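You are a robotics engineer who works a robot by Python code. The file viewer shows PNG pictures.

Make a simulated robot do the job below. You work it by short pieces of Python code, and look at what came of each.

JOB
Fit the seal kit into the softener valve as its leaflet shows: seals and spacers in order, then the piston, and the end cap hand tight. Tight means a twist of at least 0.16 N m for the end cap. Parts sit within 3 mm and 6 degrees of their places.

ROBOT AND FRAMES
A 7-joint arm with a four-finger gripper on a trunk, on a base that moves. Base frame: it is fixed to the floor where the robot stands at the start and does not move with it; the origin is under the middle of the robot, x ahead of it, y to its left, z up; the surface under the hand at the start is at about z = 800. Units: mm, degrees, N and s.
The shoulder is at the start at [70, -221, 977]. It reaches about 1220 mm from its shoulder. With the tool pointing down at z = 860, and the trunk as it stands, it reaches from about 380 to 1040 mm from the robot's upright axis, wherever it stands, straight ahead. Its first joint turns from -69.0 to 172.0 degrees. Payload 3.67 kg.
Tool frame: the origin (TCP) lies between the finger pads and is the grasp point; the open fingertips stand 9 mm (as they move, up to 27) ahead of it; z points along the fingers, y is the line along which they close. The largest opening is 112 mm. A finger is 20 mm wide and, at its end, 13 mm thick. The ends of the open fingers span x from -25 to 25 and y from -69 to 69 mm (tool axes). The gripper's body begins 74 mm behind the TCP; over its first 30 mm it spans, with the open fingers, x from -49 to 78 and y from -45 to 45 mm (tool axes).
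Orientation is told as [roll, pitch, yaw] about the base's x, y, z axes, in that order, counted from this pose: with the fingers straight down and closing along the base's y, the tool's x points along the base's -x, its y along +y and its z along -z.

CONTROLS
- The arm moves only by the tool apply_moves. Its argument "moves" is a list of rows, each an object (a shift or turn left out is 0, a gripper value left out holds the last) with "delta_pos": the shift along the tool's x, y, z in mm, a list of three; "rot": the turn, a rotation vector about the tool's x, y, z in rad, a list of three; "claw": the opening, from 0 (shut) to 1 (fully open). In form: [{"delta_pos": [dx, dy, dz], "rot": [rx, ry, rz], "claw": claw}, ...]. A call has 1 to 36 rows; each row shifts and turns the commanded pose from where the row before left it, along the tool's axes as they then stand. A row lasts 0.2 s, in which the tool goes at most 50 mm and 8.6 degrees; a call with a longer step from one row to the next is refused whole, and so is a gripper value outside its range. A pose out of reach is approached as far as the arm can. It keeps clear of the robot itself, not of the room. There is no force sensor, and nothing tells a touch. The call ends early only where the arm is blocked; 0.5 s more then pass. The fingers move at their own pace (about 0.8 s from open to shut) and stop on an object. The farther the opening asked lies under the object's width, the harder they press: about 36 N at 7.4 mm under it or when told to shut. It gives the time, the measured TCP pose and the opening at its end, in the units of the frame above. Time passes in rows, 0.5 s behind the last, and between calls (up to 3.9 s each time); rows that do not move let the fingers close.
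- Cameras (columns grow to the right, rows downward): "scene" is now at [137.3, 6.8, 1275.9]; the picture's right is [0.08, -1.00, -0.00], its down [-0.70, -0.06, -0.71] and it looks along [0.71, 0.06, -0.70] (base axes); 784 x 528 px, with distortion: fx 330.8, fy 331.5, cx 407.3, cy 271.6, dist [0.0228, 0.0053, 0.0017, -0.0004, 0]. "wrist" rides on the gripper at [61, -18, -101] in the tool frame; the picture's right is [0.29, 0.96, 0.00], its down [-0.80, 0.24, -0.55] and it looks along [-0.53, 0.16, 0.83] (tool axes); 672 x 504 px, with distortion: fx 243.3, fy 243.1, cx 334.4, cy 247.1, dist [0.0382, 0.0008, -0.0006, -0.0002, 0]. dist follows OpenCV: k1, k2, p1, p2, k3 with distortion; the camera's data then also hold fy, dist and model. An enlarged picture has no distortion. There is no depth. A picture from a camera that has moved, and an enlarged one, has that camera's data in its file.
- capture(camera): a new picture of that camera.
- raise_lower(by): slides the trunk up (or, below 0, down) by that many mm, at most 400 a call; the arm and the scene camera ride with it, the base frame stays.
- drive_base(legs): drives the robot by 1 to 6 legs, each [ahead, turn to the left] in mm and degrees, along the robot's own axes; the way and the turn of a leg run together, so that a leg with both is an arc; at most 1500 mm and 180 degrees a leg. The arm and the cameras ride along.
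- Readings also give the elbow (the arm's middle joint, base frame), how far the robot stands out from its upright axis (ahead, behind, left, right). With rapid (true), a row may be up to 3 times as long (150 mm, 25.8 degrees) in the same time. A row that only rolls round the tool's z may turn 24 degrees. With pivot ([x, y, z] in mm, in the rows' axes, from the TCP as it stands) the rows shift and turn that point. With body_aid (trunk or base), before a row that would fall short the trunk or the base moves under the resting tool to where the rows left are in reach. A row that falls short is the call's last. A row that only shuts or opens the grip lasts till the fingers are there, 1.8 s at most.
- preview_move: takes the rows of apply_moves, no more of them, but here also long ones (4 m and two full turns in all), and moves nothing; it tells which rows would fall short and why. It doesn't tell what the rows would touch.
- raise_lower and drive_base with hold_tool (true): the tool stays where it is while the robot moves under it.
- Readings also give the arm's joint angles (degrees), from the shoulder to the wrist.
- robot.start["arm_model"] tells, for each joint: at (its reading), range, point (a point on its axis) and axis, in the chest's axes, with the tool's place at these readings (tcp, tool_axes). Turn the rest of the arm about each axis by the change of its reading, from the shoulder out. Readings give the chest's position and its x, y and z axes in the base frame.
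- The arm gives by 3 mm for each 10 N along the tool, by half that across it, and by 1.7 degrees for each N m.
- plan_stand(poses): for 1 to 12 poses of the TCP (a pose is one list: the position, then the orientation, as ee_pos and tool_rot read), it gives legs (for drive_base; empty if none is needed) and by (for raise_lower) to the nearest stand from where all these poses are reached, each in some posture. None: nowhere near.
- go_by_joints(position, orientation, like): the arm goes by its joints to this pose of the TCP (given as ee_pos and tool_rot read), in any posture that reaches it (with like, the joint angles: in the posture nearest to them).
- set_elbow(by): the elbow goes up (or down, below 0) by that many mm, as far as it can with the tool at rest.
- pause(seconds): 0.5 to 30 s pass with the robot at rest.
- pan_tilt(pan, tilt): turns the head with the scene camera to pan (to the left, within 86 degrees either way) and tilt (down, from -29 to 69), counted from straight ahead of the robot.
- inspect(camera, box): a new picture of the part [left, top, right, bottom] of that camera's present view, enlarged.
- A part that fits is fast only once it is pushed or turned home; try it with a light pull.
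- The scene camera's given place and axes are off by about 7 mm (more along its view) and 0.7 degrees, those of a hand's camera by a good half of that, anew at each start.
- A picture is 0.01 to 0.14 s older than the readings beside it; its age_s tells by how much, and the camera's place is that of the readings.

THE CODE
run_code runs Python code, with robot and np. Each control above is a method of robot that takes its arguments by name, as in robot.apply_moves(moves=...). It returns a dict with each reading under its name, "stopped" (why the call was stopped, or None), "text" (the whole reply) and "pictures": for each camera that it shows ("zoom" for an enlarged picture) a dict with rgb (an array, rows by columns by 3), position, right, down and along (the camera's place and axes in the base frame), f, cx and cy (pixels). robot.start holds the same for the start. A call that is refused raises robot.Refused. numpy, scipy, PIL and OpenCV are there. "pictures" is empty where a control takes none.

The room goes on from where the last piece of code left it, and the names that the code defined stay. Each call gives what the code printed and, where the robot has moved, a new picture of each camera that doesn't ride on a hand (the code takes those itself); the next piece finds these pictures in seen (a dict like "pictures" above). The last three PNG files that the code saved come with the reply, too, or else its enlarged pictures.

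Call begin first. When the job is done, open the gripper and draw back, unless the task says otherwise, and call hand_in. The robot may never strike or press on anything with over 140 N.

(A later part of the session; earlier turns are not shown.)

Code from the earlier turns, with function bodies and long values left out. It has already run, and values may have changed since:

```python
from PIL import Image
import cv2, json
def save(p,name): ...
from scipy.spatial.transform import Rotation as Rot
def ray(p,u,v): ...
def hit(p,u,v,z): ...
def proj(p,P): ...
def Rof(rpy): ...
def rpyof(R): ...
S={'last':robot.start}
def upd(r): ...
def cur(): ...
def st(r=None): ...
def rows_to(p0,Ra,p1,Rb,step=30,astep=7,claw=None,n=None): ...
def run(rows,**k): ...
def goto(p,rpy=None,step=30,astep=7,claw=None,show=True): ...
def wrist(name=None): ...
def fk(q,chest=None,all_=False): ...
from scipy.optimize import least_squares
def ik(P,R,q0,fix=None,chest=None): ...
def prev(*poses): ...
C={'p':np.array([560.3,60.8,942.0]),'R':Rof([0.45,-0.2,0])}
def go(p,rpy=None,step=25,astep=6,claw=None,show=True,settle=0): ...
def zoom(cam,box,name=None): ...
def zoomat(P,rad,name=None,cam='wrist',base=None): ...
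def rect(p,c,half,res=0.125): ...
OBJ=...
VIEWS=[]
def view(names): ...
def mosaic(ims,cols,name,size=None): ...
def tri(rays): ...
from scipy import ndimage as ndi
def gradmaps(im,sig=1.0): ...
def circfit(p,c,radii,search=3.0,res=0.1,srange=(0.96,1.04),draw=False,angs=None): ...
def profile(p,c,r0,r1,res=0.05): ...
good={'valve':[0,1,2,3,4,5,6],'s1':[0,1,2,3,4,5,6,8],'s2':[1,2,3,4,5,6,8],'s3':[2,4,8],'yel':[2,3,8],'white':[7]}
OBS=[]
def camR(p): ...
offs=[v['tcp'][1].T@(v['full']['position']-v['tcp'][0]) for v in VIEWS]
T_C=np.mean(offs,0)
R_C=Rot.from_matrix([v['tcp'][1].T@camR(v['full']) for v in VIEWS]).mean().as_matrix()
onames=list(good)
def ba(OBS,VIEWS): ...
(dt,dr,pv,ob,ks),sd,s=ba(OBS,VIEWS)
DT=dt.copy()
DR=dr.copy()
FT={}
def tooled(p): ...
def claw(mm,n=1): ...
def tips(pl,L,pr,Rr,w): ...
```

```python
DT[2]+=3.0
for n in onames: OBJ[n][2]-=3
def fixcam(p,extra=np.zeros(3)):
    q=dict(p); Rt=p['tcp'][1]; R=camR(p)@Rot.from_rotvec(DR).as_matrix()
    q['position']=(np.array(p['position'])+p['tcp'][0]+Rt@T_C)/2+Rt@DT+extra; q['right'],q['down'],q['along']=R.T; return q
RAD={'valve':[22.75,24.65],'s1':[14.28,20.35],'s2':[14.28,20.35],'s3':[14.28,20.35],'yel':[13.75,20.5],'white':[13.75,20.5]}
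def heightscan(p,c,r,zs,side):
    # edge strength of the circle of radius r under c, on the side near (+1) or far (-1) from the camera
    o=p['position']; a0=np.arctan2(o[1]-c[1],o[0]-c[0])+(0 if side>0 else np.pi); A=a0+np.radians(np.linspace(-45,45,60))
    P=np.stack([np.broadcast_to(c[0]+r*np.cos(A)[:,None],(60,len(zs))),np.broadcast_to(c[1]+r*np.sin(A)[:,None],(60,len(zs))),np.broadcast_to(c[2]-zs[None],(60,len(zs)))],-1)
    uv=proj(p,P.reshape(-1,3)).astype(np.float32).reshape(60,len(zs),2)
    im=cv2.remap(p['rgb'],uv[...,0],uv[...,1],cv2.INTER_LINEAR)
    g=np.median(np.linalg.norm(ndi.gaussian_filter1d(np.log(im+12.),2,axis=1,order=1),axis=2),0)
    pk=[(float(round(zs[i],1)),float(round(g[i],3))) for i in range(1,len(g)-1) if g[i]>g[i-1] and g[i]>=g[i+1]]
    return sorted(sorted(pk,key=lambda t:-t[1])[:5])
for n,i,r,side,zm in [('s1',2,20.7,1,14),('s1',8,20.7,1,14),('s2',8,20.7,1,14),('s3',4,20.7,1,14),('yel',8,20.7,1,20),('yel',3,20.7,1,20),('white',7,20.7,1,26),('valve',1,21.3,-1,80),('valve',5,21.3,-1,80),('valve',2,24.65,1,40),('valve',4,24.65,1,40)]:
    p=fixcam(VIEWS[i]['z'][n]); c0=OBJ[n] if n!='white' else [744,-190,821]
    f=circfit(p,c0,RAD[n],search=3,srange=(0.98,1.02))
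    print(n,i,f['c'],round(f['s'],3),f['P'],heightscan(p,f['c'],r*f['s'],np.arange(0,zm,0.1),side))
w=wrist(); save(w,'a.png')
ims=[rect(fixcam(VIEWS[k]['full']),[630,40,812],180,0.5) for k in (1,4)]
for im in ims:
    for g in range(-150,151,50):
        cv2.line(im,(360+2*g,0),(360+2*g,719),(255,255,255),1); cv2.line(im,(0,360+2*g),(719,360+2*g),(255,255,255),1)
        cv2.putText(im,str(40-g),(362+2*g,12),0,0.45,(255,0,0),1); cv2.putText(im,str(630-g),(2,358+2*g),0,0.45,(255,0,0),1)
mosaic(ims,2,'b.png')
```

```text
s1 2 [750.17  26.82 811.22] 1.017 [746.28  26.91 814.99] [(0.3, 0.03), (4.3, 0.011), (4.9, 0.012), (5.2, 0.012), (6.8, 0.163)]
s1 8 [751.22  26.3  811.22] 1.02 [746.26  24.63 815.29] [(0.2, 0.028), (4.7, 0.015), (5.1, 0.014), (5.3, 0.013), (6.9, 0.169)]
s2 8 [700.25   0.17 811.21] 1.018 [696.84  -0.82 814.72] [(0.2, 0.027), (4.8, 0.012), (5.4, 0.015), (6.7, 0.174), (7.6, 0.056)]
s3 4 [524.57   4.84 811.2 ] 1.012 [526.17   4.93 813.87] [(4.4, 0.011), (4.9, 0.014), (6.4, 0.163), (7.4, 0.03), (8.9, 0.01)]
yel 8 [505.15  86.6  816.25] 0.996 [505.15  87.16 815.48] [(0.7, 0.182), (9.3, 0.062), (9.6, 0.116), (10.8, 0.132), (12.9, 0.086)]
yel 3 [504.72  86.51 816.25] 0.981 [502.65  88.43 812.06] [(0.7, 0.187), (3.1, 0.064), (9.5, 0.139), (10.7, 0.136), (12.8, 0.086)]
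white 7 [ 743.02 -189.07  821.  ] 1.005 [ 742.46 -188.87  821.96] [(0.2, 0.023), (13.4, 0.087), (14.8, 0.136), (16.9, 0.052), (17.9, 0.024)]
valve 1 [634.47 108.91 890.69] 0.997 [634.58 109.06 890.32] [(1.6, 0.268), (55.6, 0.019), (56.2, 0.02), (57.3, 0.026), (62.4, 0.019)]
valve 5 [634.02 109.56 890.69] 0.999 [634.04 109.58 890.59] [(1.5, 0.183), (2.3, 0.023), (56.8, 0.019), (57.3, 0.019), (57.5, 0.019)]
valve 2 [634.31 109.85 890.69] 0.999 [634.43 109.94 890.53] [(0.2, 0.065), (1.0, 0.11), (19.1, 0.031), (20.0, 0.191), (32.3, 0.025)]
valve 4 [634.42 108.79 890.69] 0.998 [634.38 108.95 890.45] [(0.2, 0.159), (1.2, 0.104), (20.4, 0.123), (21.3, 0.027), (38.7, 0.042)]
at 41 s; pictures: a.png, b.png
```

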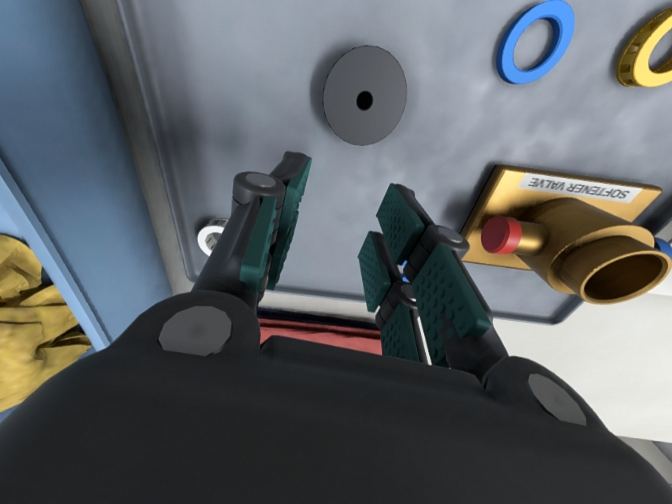

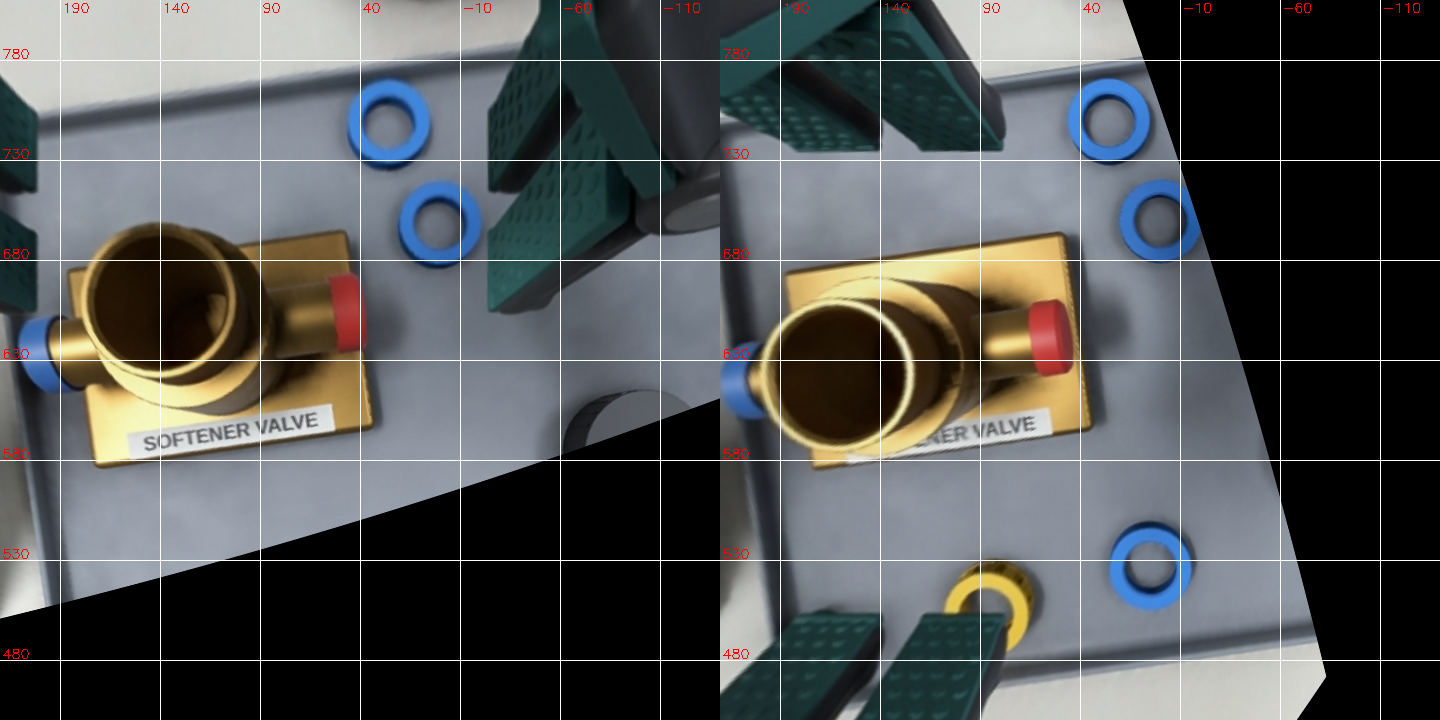

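```python
C['p']=C['p']+[-1.7,0.2,-0.2]; C['R']=Rof([-0.1,0.25,0.2])
OBJ['white']=[743,-189,820.3]; OBJ['valve']=[634.4,109.3,890.6]
def shot(P,rad,name=None):
    w=fixcam(wrist()); z=fixcam(zoomat(P,rad,name,base=w)); z['T']=z['position']-z['tcp'][1]@(T_C+DT); z['full']=w
    return z
def look(n,radii=None,c=None,name='a.png',search=3,sr=(0.98,1.02),angs=None,rad=30):
    c=np.array(OBJ[n] if c is None else c,float)
    z=shot(c,rad); f=circfit(z,c,radii or RAD[n],search=search,draw=True,srange=sr,angs=angs); f['z']=z; f['T']=z['T']
    print(n,'c',f['c'],'s %.4f'%f['s'],'score %.2f'%f['score'],'T',z['T'],'c-T',f['c']-z['T'],'P-T',f['P']-z['T'])
    if name: mosaic([z['rgb'],f['im']],2,name)
    return f
claw(58)
go([524.5,5.3,900],[0,0,0]); go([524.5,5.3,850],settle=2,step=15)
f=look('s3')
```

```text
t 43.8 pos [526.9, 7.9, 897.7] rot [-0.2, 0.2, 0.2] w 57.6 stop None q [159.4, 4.0, 33.5, 124.6, -21.8, -42.3, 47.3]
t 45.1 pos [525.4, 6.4, 849.2] rot [-0.1, -0.1, 0.1] w 57.6 stop None q [155.9, 1.5, 31.9, 126.3, -23.8, -36.0, 48.6]
s3 c [522.99   9.89 811.2 ] s 0.9834 score 0.31 T [525.78   6.58 850.07] c-T [ -2.79   3.31 -38.87] P-T [ -1.86   3.68 -41.18]
at 45 s; pictures: scene, a.png
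```

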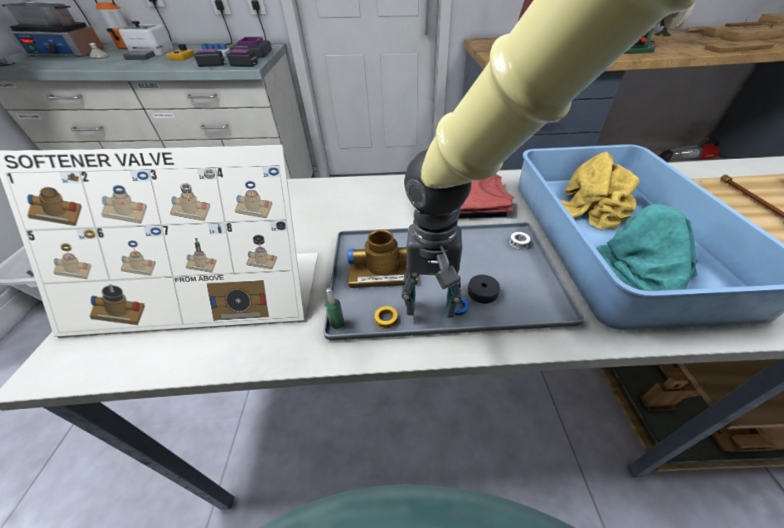

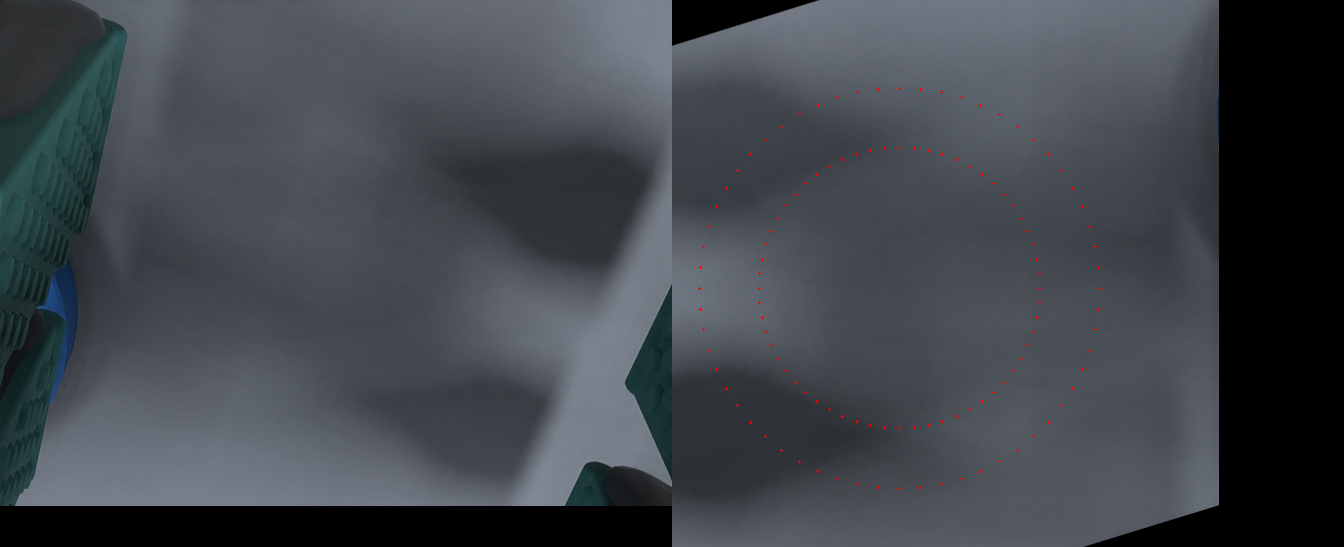

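```python
print(S['last']['text'])
zs=zoom('scene',[370,250,520,350],'a.png')
go([545,-10,920],settle=2,step=15)
w=wrist('b.png')
zs2=zoom('scene',[310,210,590,350],'c.png')
```

```text
time: 45.1
ee_pos: [525.4, 6.4, 849.2]
tool_rot: [-0.1, -0.1, 0.1]
width: 57.6
joint angles: [155.9, 1.5, 31.9, 126.3, -23.8, -36.0, 48.6]
elbow: [311.7, -218.0, 1439.6]
joints allow a turn about the tool's z of: [90.0, -260.0]
trunk travel left (down, up): [-425.0, 415.0]
robot x, y, heading: [-1.3, -0.1, -0.1]
stands out: [595.0, 280.0, 300.0, 305.0]
chest position: [0.3, 0.5, 977.6]
chest axes: [[1.0, 0.0, 0.0001], [0.0, 1.0, 0.0001], [-0.0001, -0.0001, 1.0]]
head pan, tilt: [4.7, 44.5]
t 46.7 pos [546.8, -10.0, 918.8] rot [-0.1, -0.1, 0.1] w 57.6 stop None q [159.7, 6.5, 32.3, 122.5, -22.8, -45.5, 45.5]
at 47 s; pictures: scene, a.png, b.png, c.png
```

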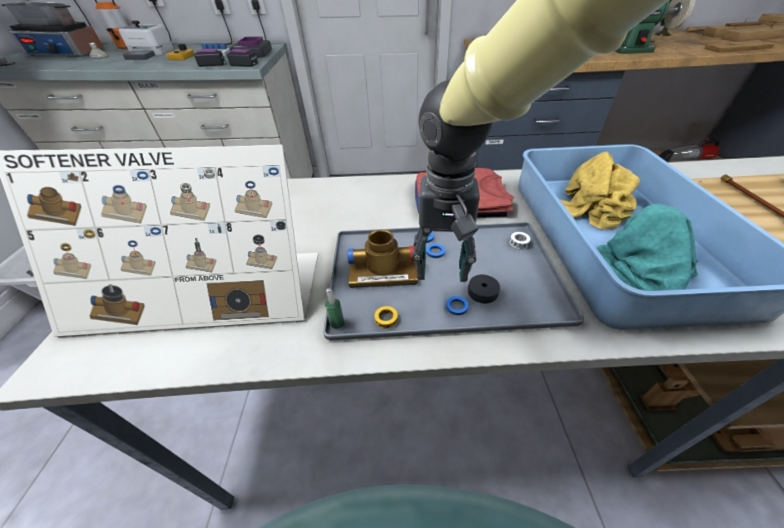

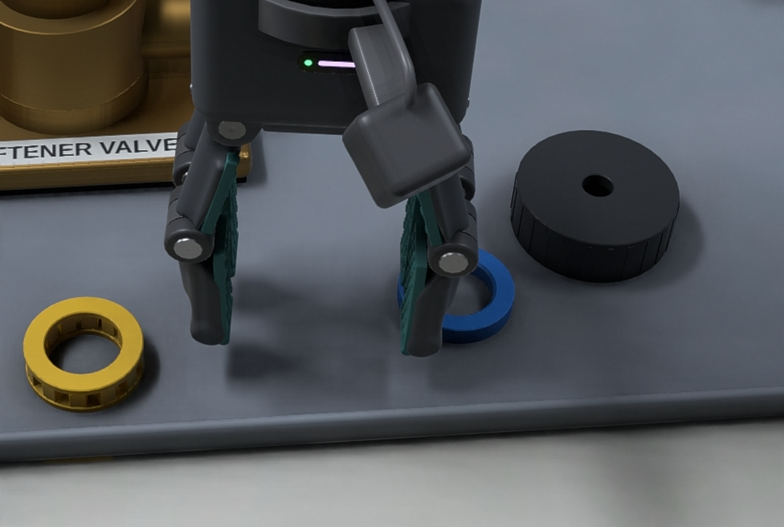

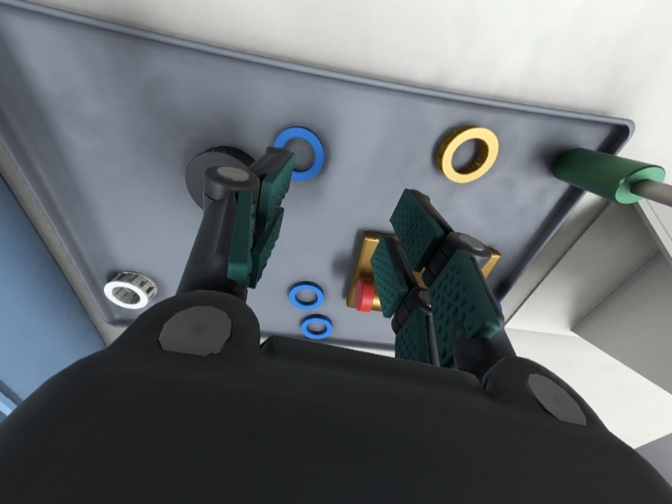

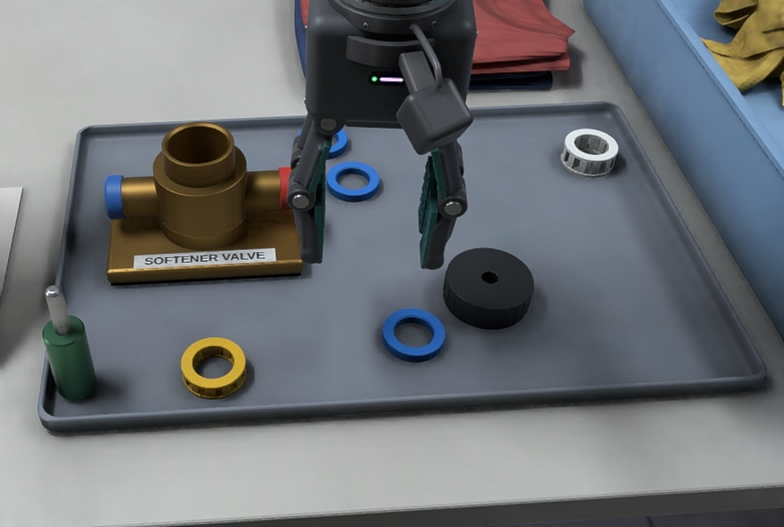

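```python
P=hit(fixcam(w),298,154,811.2); print(P); OBJ['s3']=P.tolist()
go([P[0],P[1],890],[0,0,-45],settle=2)
f=look('s3',search=5); OBJ['s3']=f['c'].tolist(); save(f['z']['full'],'b.png')
```

```text
[542.76 -44.07 811.2 ]
t 48.7 pos [543.5, -44.6, 889.3] rot [0.1, -0.2, -45.0] w 57.6 stop None q [163.5, -2.0, 22.0, 125.7, -7.1, -38.3, 72.2]
s3 c [544.55 -43.35 811.2 ] s 0.9962 score 2.94 T [544.   -44.65 889.06] c-T [  0.55   1.3  -77.86] P-T [  0.76   1.2  -78.53]
at 49 s; pictures: scene, a.png, b.png
```

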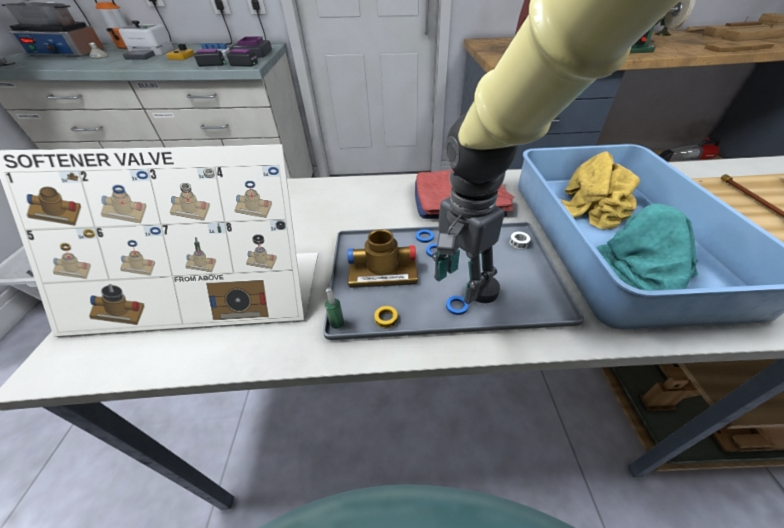

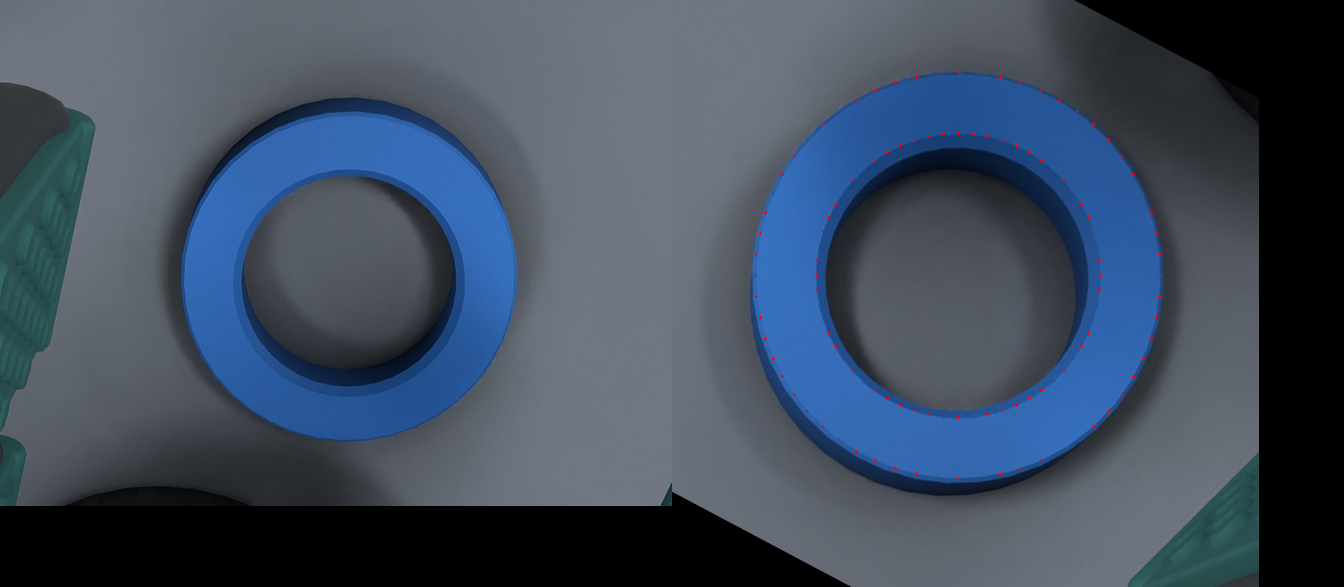

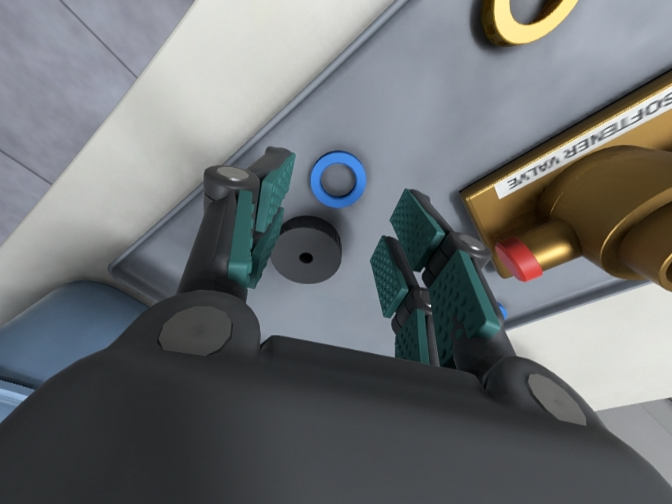

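```python
d=f['c']-f['T']
go(C['p']+[d[0],d[1],-45],settle=2,step=12)
f=look('s3',search=4); save(f['z']['full'],'b.png')
```

```text
t 50.0 pos [545.6, -42.9, 844.9] rot [0.0, -0.1, -44.9] w 57.6 stop None q [159.3, -3.8, 21.5, 126.7, -7.9, -32.8, 73.0]
s3 c [544.91 -43.24 811.2 ] s 1.0010 score 2.90 T [544.85 -42.15 844.89] c-T [  0.05  -1.09 -33.69] P-T [ -0.    -1.06 -33.56]
at 50 s; pictures: scene, a.png, b.png
```

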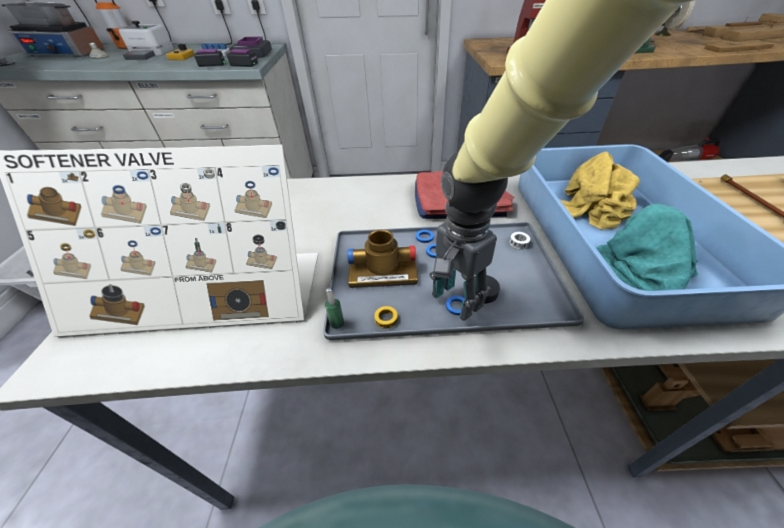

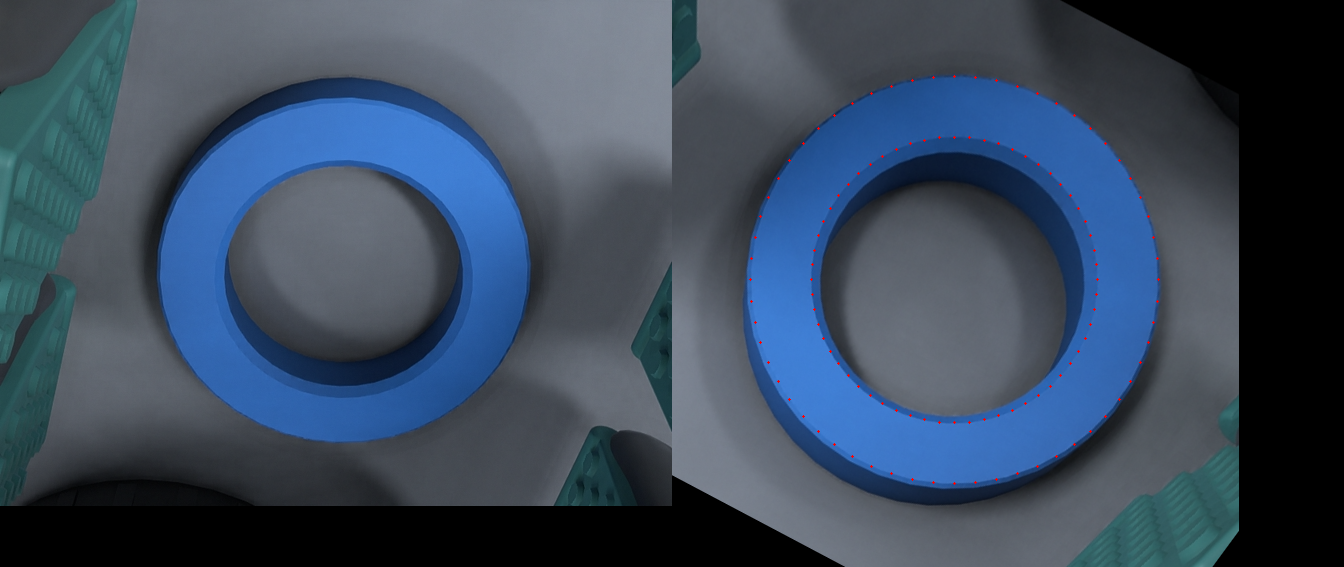

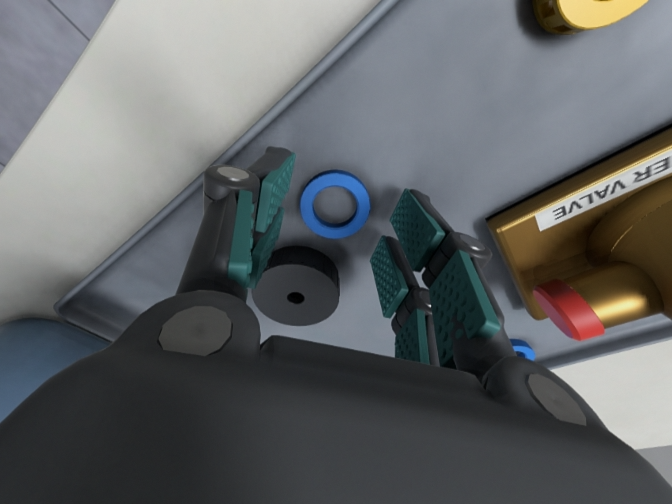

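```python
d=f['P']-f['T']; OBJ['s3']=f['c'].tolist()
go(C['p']+[d[0],d[1],d[2]+20],settle=2,step=5)
print(claw(47))
f=look('s3',search=3,name='b.png')
print(claw(37)); print(upd(robot.pause(seconds=0.5))['width'])
f=look('s3',search=3)
zs=zoom('scene',[410,260,520,335],'c.png')
```

```text
t 51.1 pos [544.6, -45.0, 830.8] rot [0.0, -0.1, -44.9] w 57.6 stop None q [158.1, -4.2, 21.0, 127.2, -8.0, -31.1, 72.8]
47.8
s3 c [544.4  -43.01 811.2 ] s 0.9899 score 2.98 T [544.95 -45.05 830.94] c-T [ -0.56   2.04 -19.74] P-T [ -0.01   1.78 -20.94]
39.3
39.3
s3 c [544.72 -44.11 811.2 ] s 0.9942 score 2.80 T [545.05 -44.85 830.74] c-T [ -0.34   0.74 -19.54] P-T [ -0.02   0.58 -20.22]
at 53 s; pictures: scene, b.png, a.png, c.png
```

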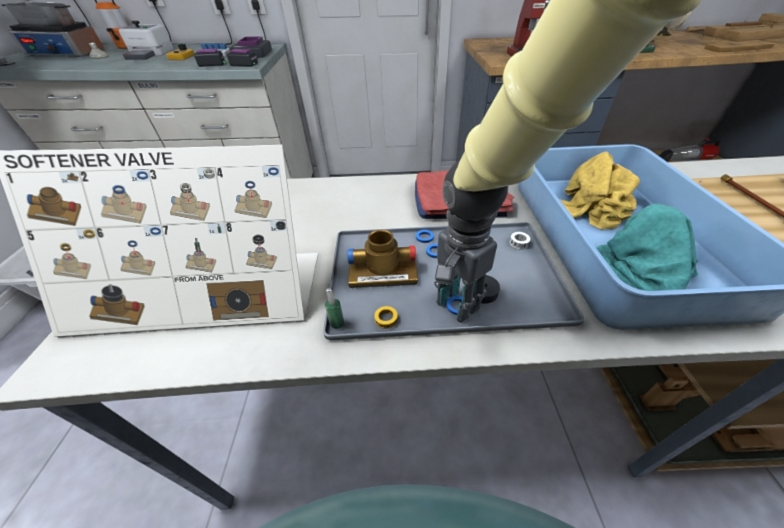

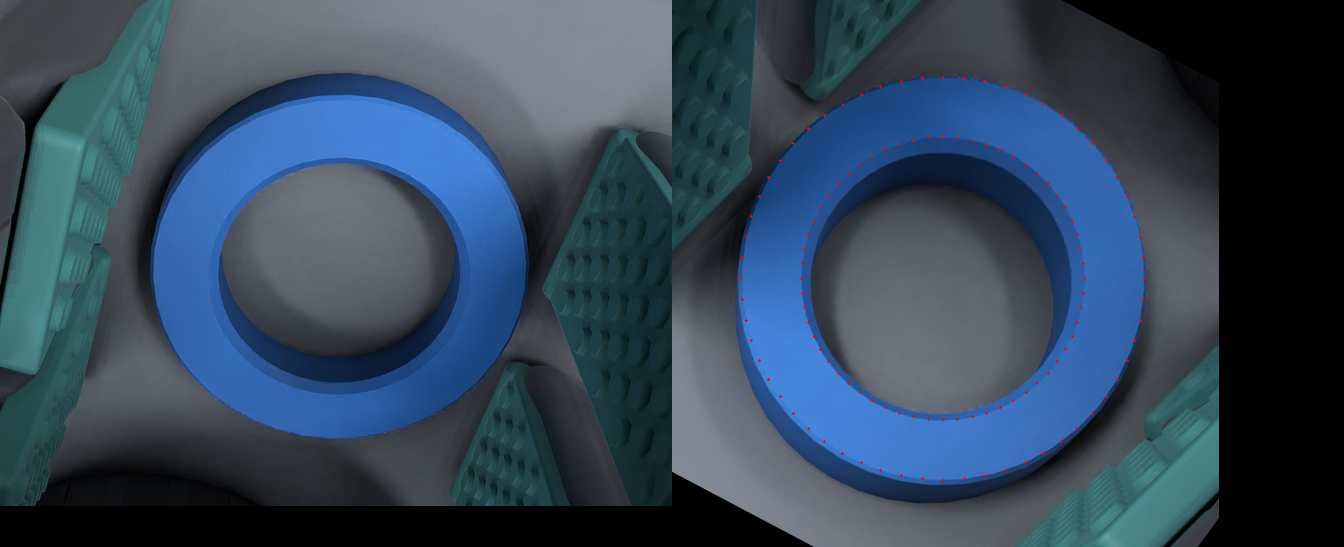

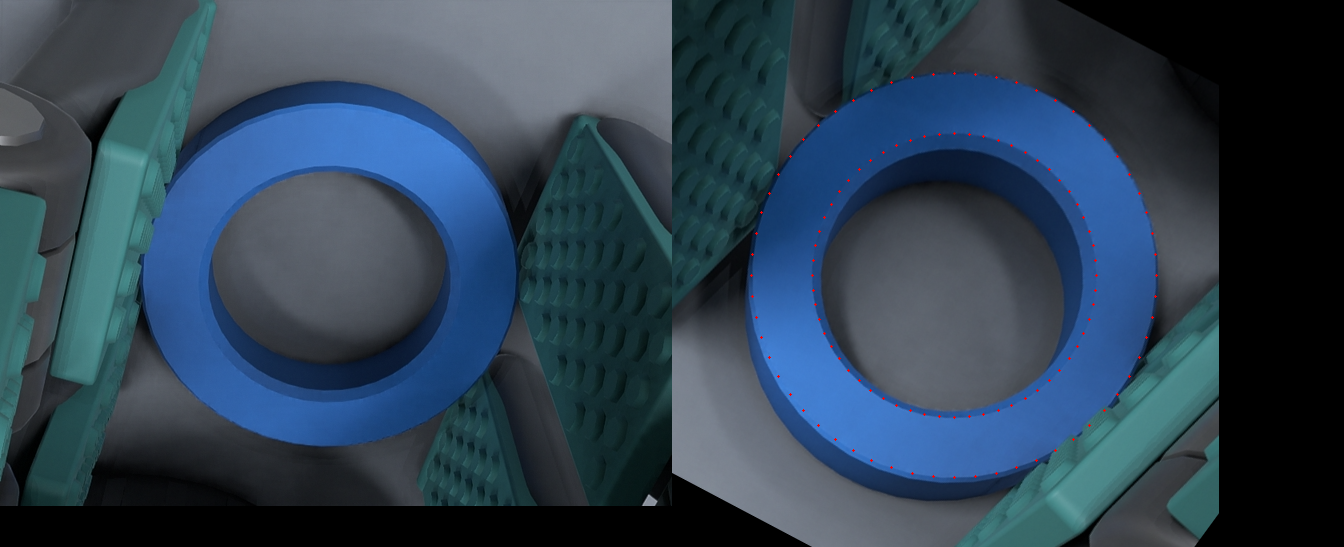

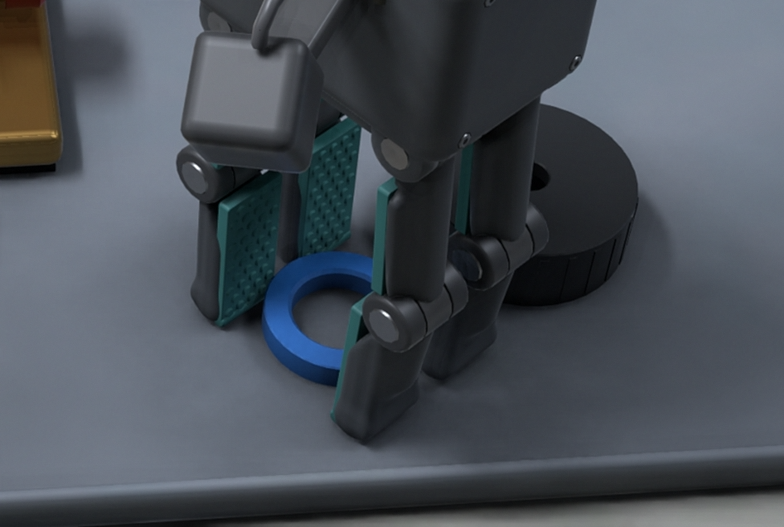

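```python
go(C['p']+[0,0,30],step=10); go([C['p'][0],C['p'][1],960],step=25)
go([634.4,109.3,960],[0,0,0],step=25)
go([634.4,109.3,935],settle=2,step=10)
def both(n,hz,name='a.png',search=3,radii=None,show=True):
    # the held part (top face hz under the TCP) and the valve rim, in one picture
    T=cur()[0]
    z=shot((np.array(OBJ['valve'])+T-[0,0,hz])/2,36)
    fh=circfit(z,z['T']+z['tcp'][1]@[0,0,hz],radii or RAD[n],search=2,draw=True,srange=(0.98,1.02))
    fv=circfit(z,OBJ['valve'],RAD['valve'],search=search,draw=True,srange=(0.98,1.02))
    Rt=z['tcp'][1]
    print('held tool',Rt.T@(fh['P']-z['T']),'s %.4f sc %.2f'%(fh['s'],fh['score']),'| valve c',fv['c'],'P',fv['P'],'s %.4f sc %.2f'%(fv['s'],fv['score']),'| valve-held P',fv['P']-fh['P'],'c',fv['c']-fh['c'])
    if name: mosaic([z['rgb'],fh['im'],fv['im']],3,name,0.8)
    return z,fh,fv
z,fh,fv=both('s3',20.2)
```

```text
t 53.9 pos [545.2, -44.2, 862.1] rot [0.0, -0.1, -44.9] w 39.3 stop None q [161.0, -3.1, 21.6, 126.4, -7.4, -34.9, 72.3]
t 55.2 pos [543.9, -44.2, 961.4] rot [0.0, -0.1, -44.9] w 39.3 stop None q [168.6, 0.7, 23.2, 122.5, -7.0, -47.4, 72.3]
t 57.3 pos [637.2, 105.8, 958.6] rot [0.0, 0.2, 0.0] w 39.3 stop None q [152.2, -1.8, 37.7, 102.2, -18.5, -55.9, 45.7]
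t 58.4 pos [638.4, 108.1, 936.3] rot [-0.1, -0.1, -0.1] w 39.3 stop None q [151.2, -2.9, 37.0, 103.0, -18.7, -53.3, 46.0]
held tool [ 0.44  0.22 20.11] s 1.0008 sc 3.22 | valve c [635.45 109.24 890.6 ] P [635.52 109.27 890.4 ] s 0.9986 sc 2.96 | valve-held P [ -1.88   0.71 -25.12] c [ -2.01   0.67 -24.82]
at 58 s; pictures: scene, a.png
```

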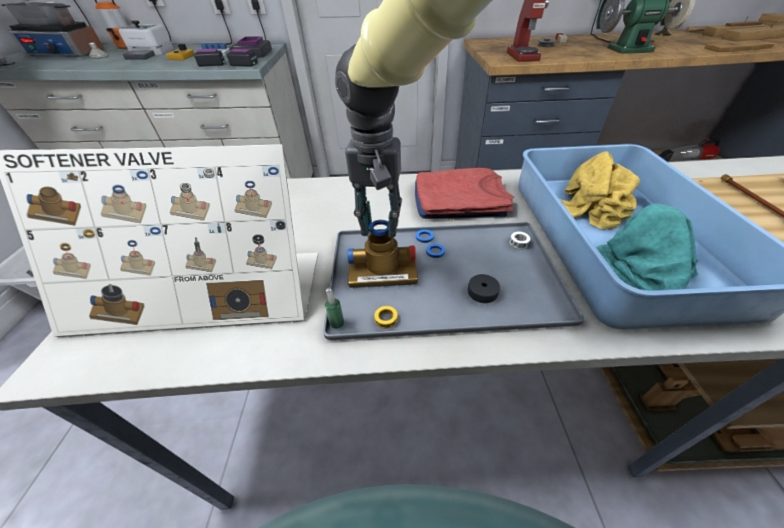

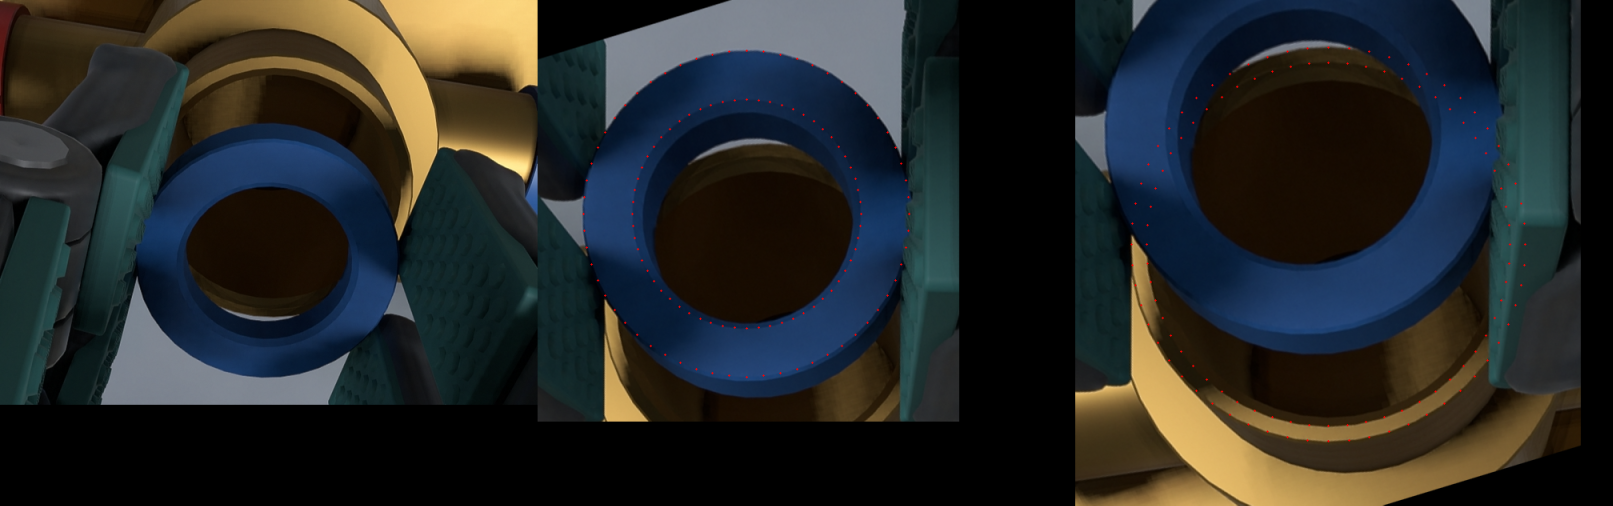

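```python
d=fv['P']-fh['P']
go(C['p']+[d[0],d[1],d[2]+11],settle=2,step=5)
z,fh,fv=both('s3',20.1)
```

```text
t 59.5 pos [634.4, 107.9, 919.9] rot [-0.1, -0.1, -0.1] w 39.3 stop None q [150.6, -3.4, 36.7, 103.9, -18.9, -51.6, 46.3]
held tool [ 0.5   0.11 20.24] s 0.9988 sc 3.26 | valve c [635.83 109.57 890.6 ] P [636.99 109.94 888.1 ] s 0.9808 sc 2.48 | valve-held P [  3.14   1.09 -11.62] c [ 2.05  0.75 -9.27]
at 60 s; pictures: scene, a.png
```

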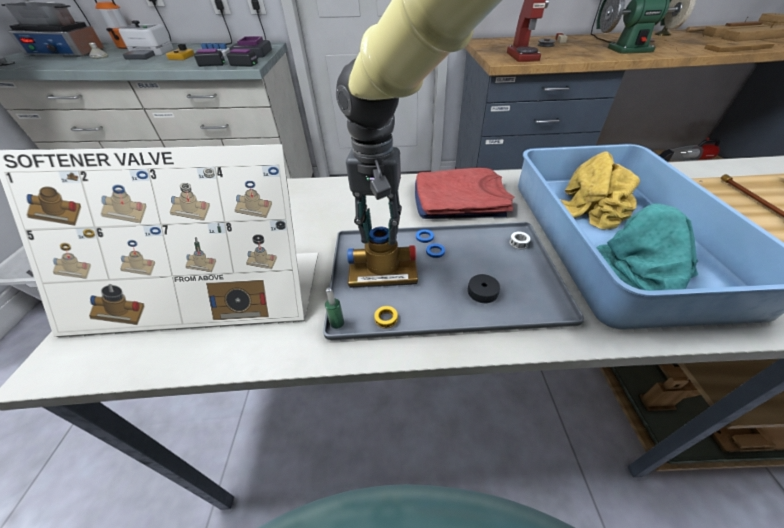

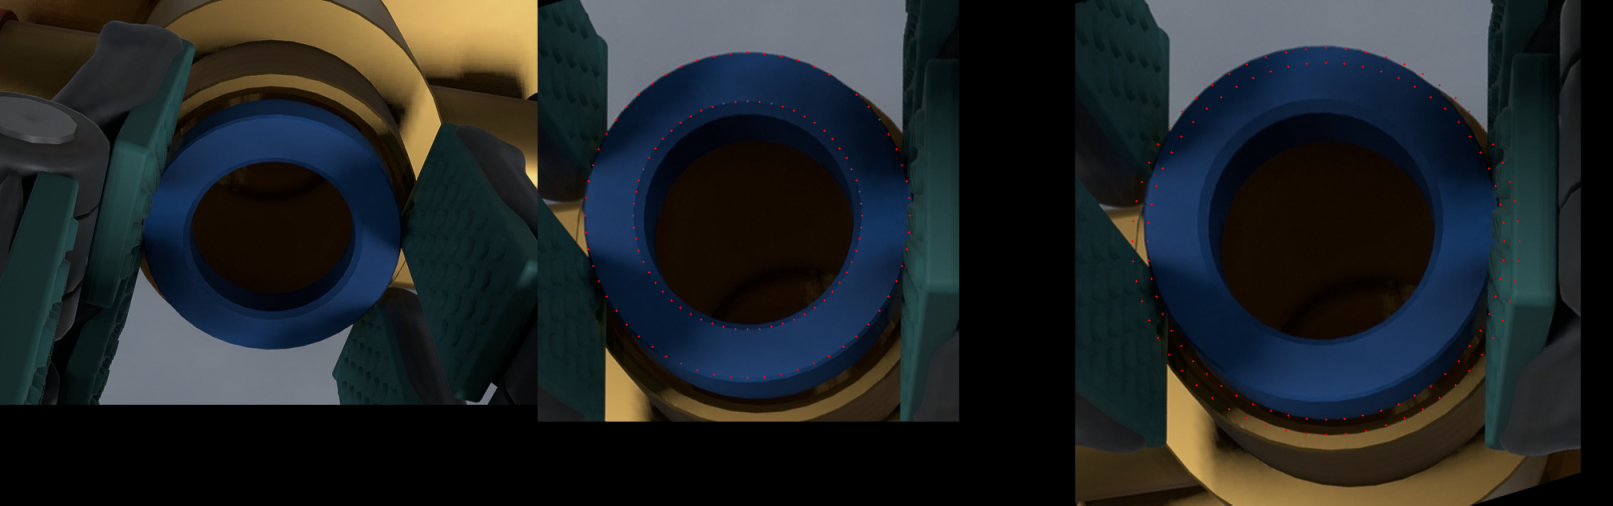

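```python
p=fixcam(VIEWS[0]['z']['valve']); f0=circfit(p,OBJ['valve'],RAD['valve']); print(f0['c'],f0['s'])
print([(float(a),float(b)) for a,b in profile(p,f0['c']-[0,0,20.2],26,36) if b>0.03])
def brassmask(im):
    f=cv2.GaussianBlur(im,(0,0),1.0).astype(float); r,g,b=f[...,0],f[...,1],f[...,2]
    return (r>g*1.08)&(r>b*1.35+2)
def edgefit(p,c0,circles,mask=None,zsig=0.6,wins=(1.2,0.6,0.35),draw=True,pre=2.5):
    # circles: (radius, dz, polarity: +1 brighter outward, -1 darker outward, 0 any, half arc about the side facing the camera in degrees)
    c0=np.array(c0,float); L=np.log(cv2.GaussianBlur(p['rgb'],(0,0),0.8).astype(np.float32).mean(2)+12)
    M=None if mask is None else mask.astype(np.uint8)
    o=p['position']; a0=np.arctan2(o[1]-c0[1],o[0]-c0[0])
    def samp(im,P,inter=cv2.INTER_LINEAR):
        uv=proj(p,P.reshape(-1,3)).astype(np.float32).reshape(P.shape[0],-1,2); return cv2.remap(im,uv[...,0],uv[...,1],inter),uv
    def edges(c,win):
        out=[]; ts=np.arange(-win-.3,win+.31,0.05)
        for k,(r,dz,pol,arc) in enumerate(circles):
            A=a0+np.radians(np.arange(-arc,arc,2.0))
            P=np.stack([c[0]+(r+ts[None])*np.cos(A)[:,None],c[1]+(r+ts[None])*np.sin(A)[:,None],np.full((len(A),len(ts)),c[2]+dz)],-1)
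            I,uv=samp(L,P); G=ndi.gaussian_filter1d(I,1.5,axis=1,order=1)/0.05; G=np.abs(G) if pol==0 else G*pol
            m=np.ones_like(I) if M is None else samp(M,P,cv2.INTER_NEAREST)[0]
            H,Wd=L.shape; ins=(uv[...,0].min(1)>2)&(uv[...,0].max(1)<Wd-3)&(uv[...,1].min(1)>2)&(uv[...,1].max(1)<H-3)
            for i in range(len(A)):
                j=6+np.argmax(G[i,6:-6])
                if ins[i] and G[i,j]>0.25 and 6<j<len(ts)-7 and m[i,j-6] and m[i,j+6]: out.append((k,*uv[i,j],*P[i,j]))
        return np.array(out)
    def res(c,E):
        cs=np.array(circles,float)[E[:,0].astype(int)]; d=E[:,3:6]-o; t=(c[2]+cs[:,1]-o[2])/d[:,2]; Q=o+d*t[:,None]
        return np.hypot(Q[:,0]-c[0],Q[:,1]-c[1])-cs[:,0]
    best=None
    for sx in np.arange(-pre,pre+.01,1.25) if pre else [0]:
      for sy in np.arange(-pre,pre+.01,1.25) if pre else [0]:
        c=c0+[sx,sy,0]; ok=True
        for win in wins:
            E=edges(c,win)
            if len(E)<15: ok=False; break
            c=least_squares(lambda c:np.r_[res(c,E)/0.1*0.3,(c[2]-c0[2])/zsig],c,loss='cauchy',f_scale=0.6).x
        if not ok: continue
        e=res(c,E); n=int((np.abs(e)<0.15).sum())
        if best is None or n>best[0]: best=(n,c,E,e)
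    n,c,E,e=best; im=p['rgb'].copy()
    for q,ee in zip(E,e): cv2.circle(im,(int(round(q[1])),int(round(q[2]))),1,(255,0,0) if abs(ee)<0.15 else (0,255,255),-1)
    return {'P':c,'n':n,'N':len(E),'im':im,'med':[round(float(np.median(e[E[:,0]==k])),2) if (E[:,0]==k).any() else None for k in range(len(circles))]}
VC=[(22.75,0,1,180),(24.65,0,-1,180),(24.65,-20.2,1,70),(32.0,-20.2,0,100)]
for k in (0,1,2,4,5):
    p=fixcam(VIEWS[k]['z']['valve']); e=edgefit(p,OBJ['valve'],VC[:3],brassmask(p['rgb']),pre=0,zsig=2); print(k,e['P'],e['n'],e['N'],e['med'])
e=edgefit(z,OBJ['valve'],VC[:3],brassmask(z['rgb'])); print(e['P'],e['n'],e['N'],e['med'],e['P']-fh['P']); Image.fromarray(e['im']).save('a.png')
```

```text
[634.29 109.21 890.6 ] 0.9976423079826258
[(32.75, 0.1446), (32.9, 0.1433), (33.05, 0.1378)]
0 [634.3  109.23 890.27] 326 358 [0.0, -0.0, 0.01]
1 [634.56 109.03 890.38] 310 339 [-0.0, -0.0, 0.13]
2 [634.47 109.99 890.52] 196 223 [0.01, 0.01, -0.05]
4 [634.39 108.93 890.45] 203 216 [-0.01, -0.01, 0.27]
5 [634.01 109.56 890.65] 323 353 [-0.0, -0.01, 0.26]
[634.13 108.76 891.67] 120 128 [-0.01, -0.03, 0.03] [ 0.28 -0.08 -8.05]
at 60 s; pictures: a.png
```

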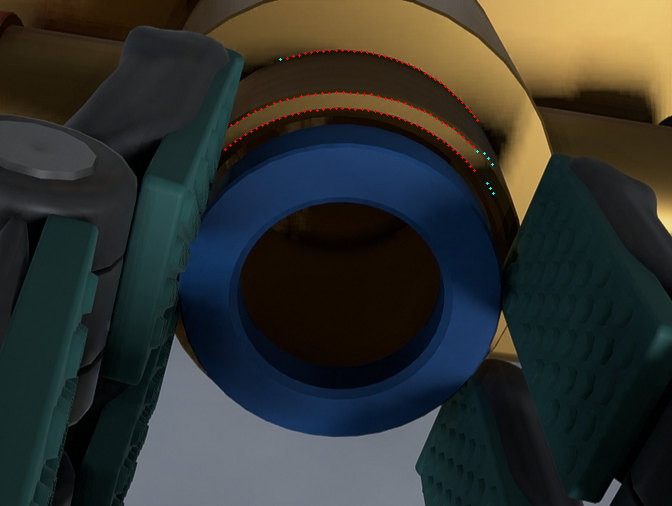

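```python
OBJ['valve']=[634.4,109.3,890.5]
VC=[(22.75,0,1,180),(24.65,0,-1,180),(24.65,-20.6,1,70),(32.85,-20.6,0,80)]
def both(n,hz,name='a.png',radii=None,held=None):
    T=cur()[0]
    z=shot(np.array(OBJ['valve'])-[4,0,4],40); Rt=z['tcp'][1]
    fh=circfit(z,z['T']+Rt@[0.3,0.1,hz],radii or RAD[n],search=1.5,draw=True,srange=(1,1))
    fv=edgefit(z,OBJ['valve'],VC,brassmask(z['rgb']))
    print('held tool',Rt.T@(fh['P']-z['T']),'s %.4f sc %.2f'%(fh['s'],fh['score']),'| valve',fv['P'],fv['n'],fv['N'],fv['med'],'| valve-held',fv['P']-fh['P'],'T',z['T'])
    if name: mosaic([fv['im'],fh['im']],2,name)
    return z,fh,fv
go(C['p']+[0.4,0,-3.0],settle=2,step=2)
z,fh,fv=both('s3',20.2)
zs=zoom('scene',[320,190,450,278],'b.png')
```

```text
t 60.4 pos [634.3, 109.1, 918.1] rot [0.0, -0.1, 0.0] w 39.3 stop None q [150.5, -3.4, 36.6, 104.0, -18.9, -51.4, 46.3]
held tool [ 0.44 -0.05 20.26] s 0.9995 sc 3.14 | valve [635.24 110.06 887.62] 144 180 [-0.06, -0.0, 0.12, -0.09] | valve-held [  1.2    0.65 -10.9 ] T [634.45 109.46 918.79]
at 60 s; pictures: scene, a.png, b.png
```

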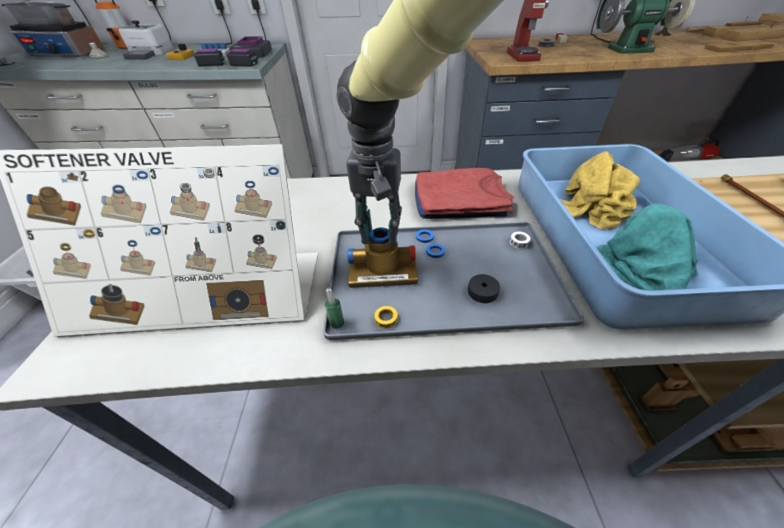

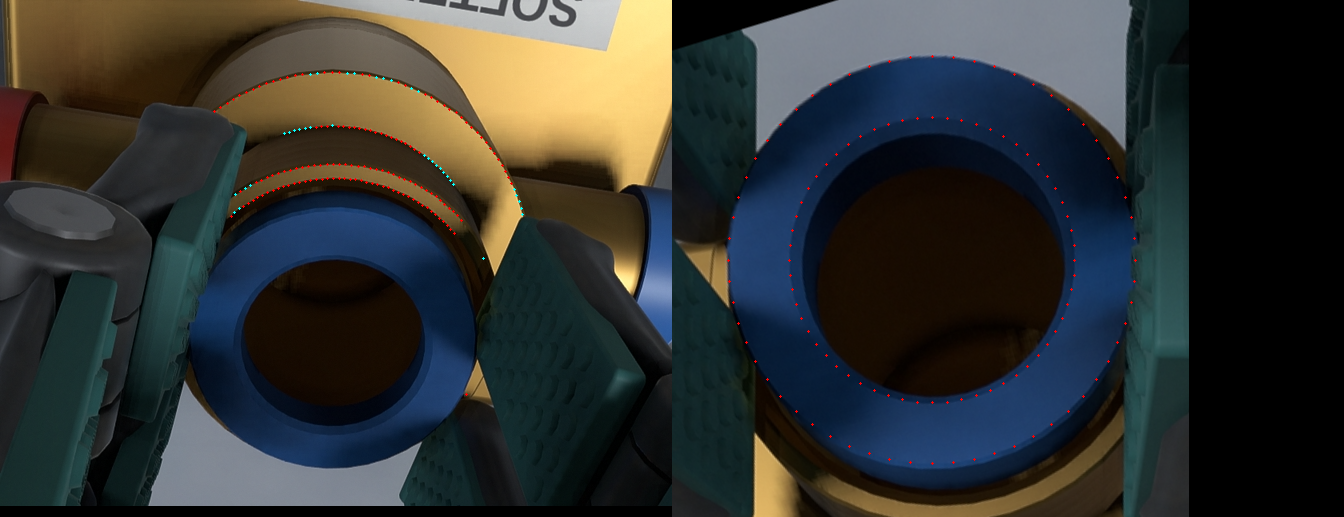

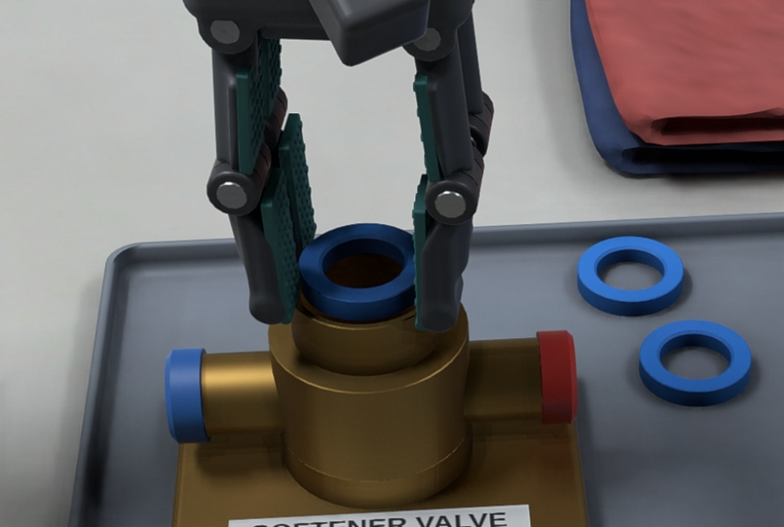

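```python
def both(n,hz,name='a.png',radii=None,held=None):
    z=shot(np.array(OBJ['valve'])-[2,0,2],34); Rt=z['tcp'][1]
    fh=circfit(z,z['T']+Rt@[0.3,0.1,hz],radii or RAD[n],search=1.5,draw=True,srange=(1,1))
    fv=edgefit(z,OBJ['valve'],VC[:2],brassmask(z['rgb']),zsig=0.01)
    print('held tool',Rt.T@(fh['P']-z['T']),'s %.4f sc %.2f'%(fh['s'],fh['score']),'| valve',fv['P'],fv['n'],fv['N'],fv['med'],'| valve-held',fv['P']-fh['P'],'T',z['T'])
    if name: mosaic([fv['im'],fh['im']],2,name)
    return z,fh,fv
z,fh,fv=both('s3',20.2,name=None)
d=fv['P']-fh['P']
go(C['p']+[d[0]*0.7,d[1]*0.7,-2.8],settle=2,step=1.5)
z,fh,fv=both('s3',20.2)
zs=zoom('scene',[320,190,450,278],'b.png')
```

```text
held tool [ 0.44 -0.06 20.24] s 0.9997 sc 3.26 | valve [634.53 109.66 890.5 ] 92 95 [0.0, 0.0] | valve-held [ 0.48  0.25 -8.05] T [634.45 109.46 918.79]
t 61.3 pos [634.3, 109.2, 918.1] rot [0.0, -0.1, 0.0] w 39.3 stop None q [150.4, -3.5, 36.6, 103.9, -18.8, -51.4, 46.2]
held tool [ 0.45 -0.05 20.23] s 0.9997 sc 3.24 | valve [634.52 109.71 890.5 ] 92 96 [0.0, 0.0] | valve-held [ 0.48  0.25 -8.  ] T [634.45 109.51 918.74]
at 61 s; pictures: scene, a.png, b.png
```

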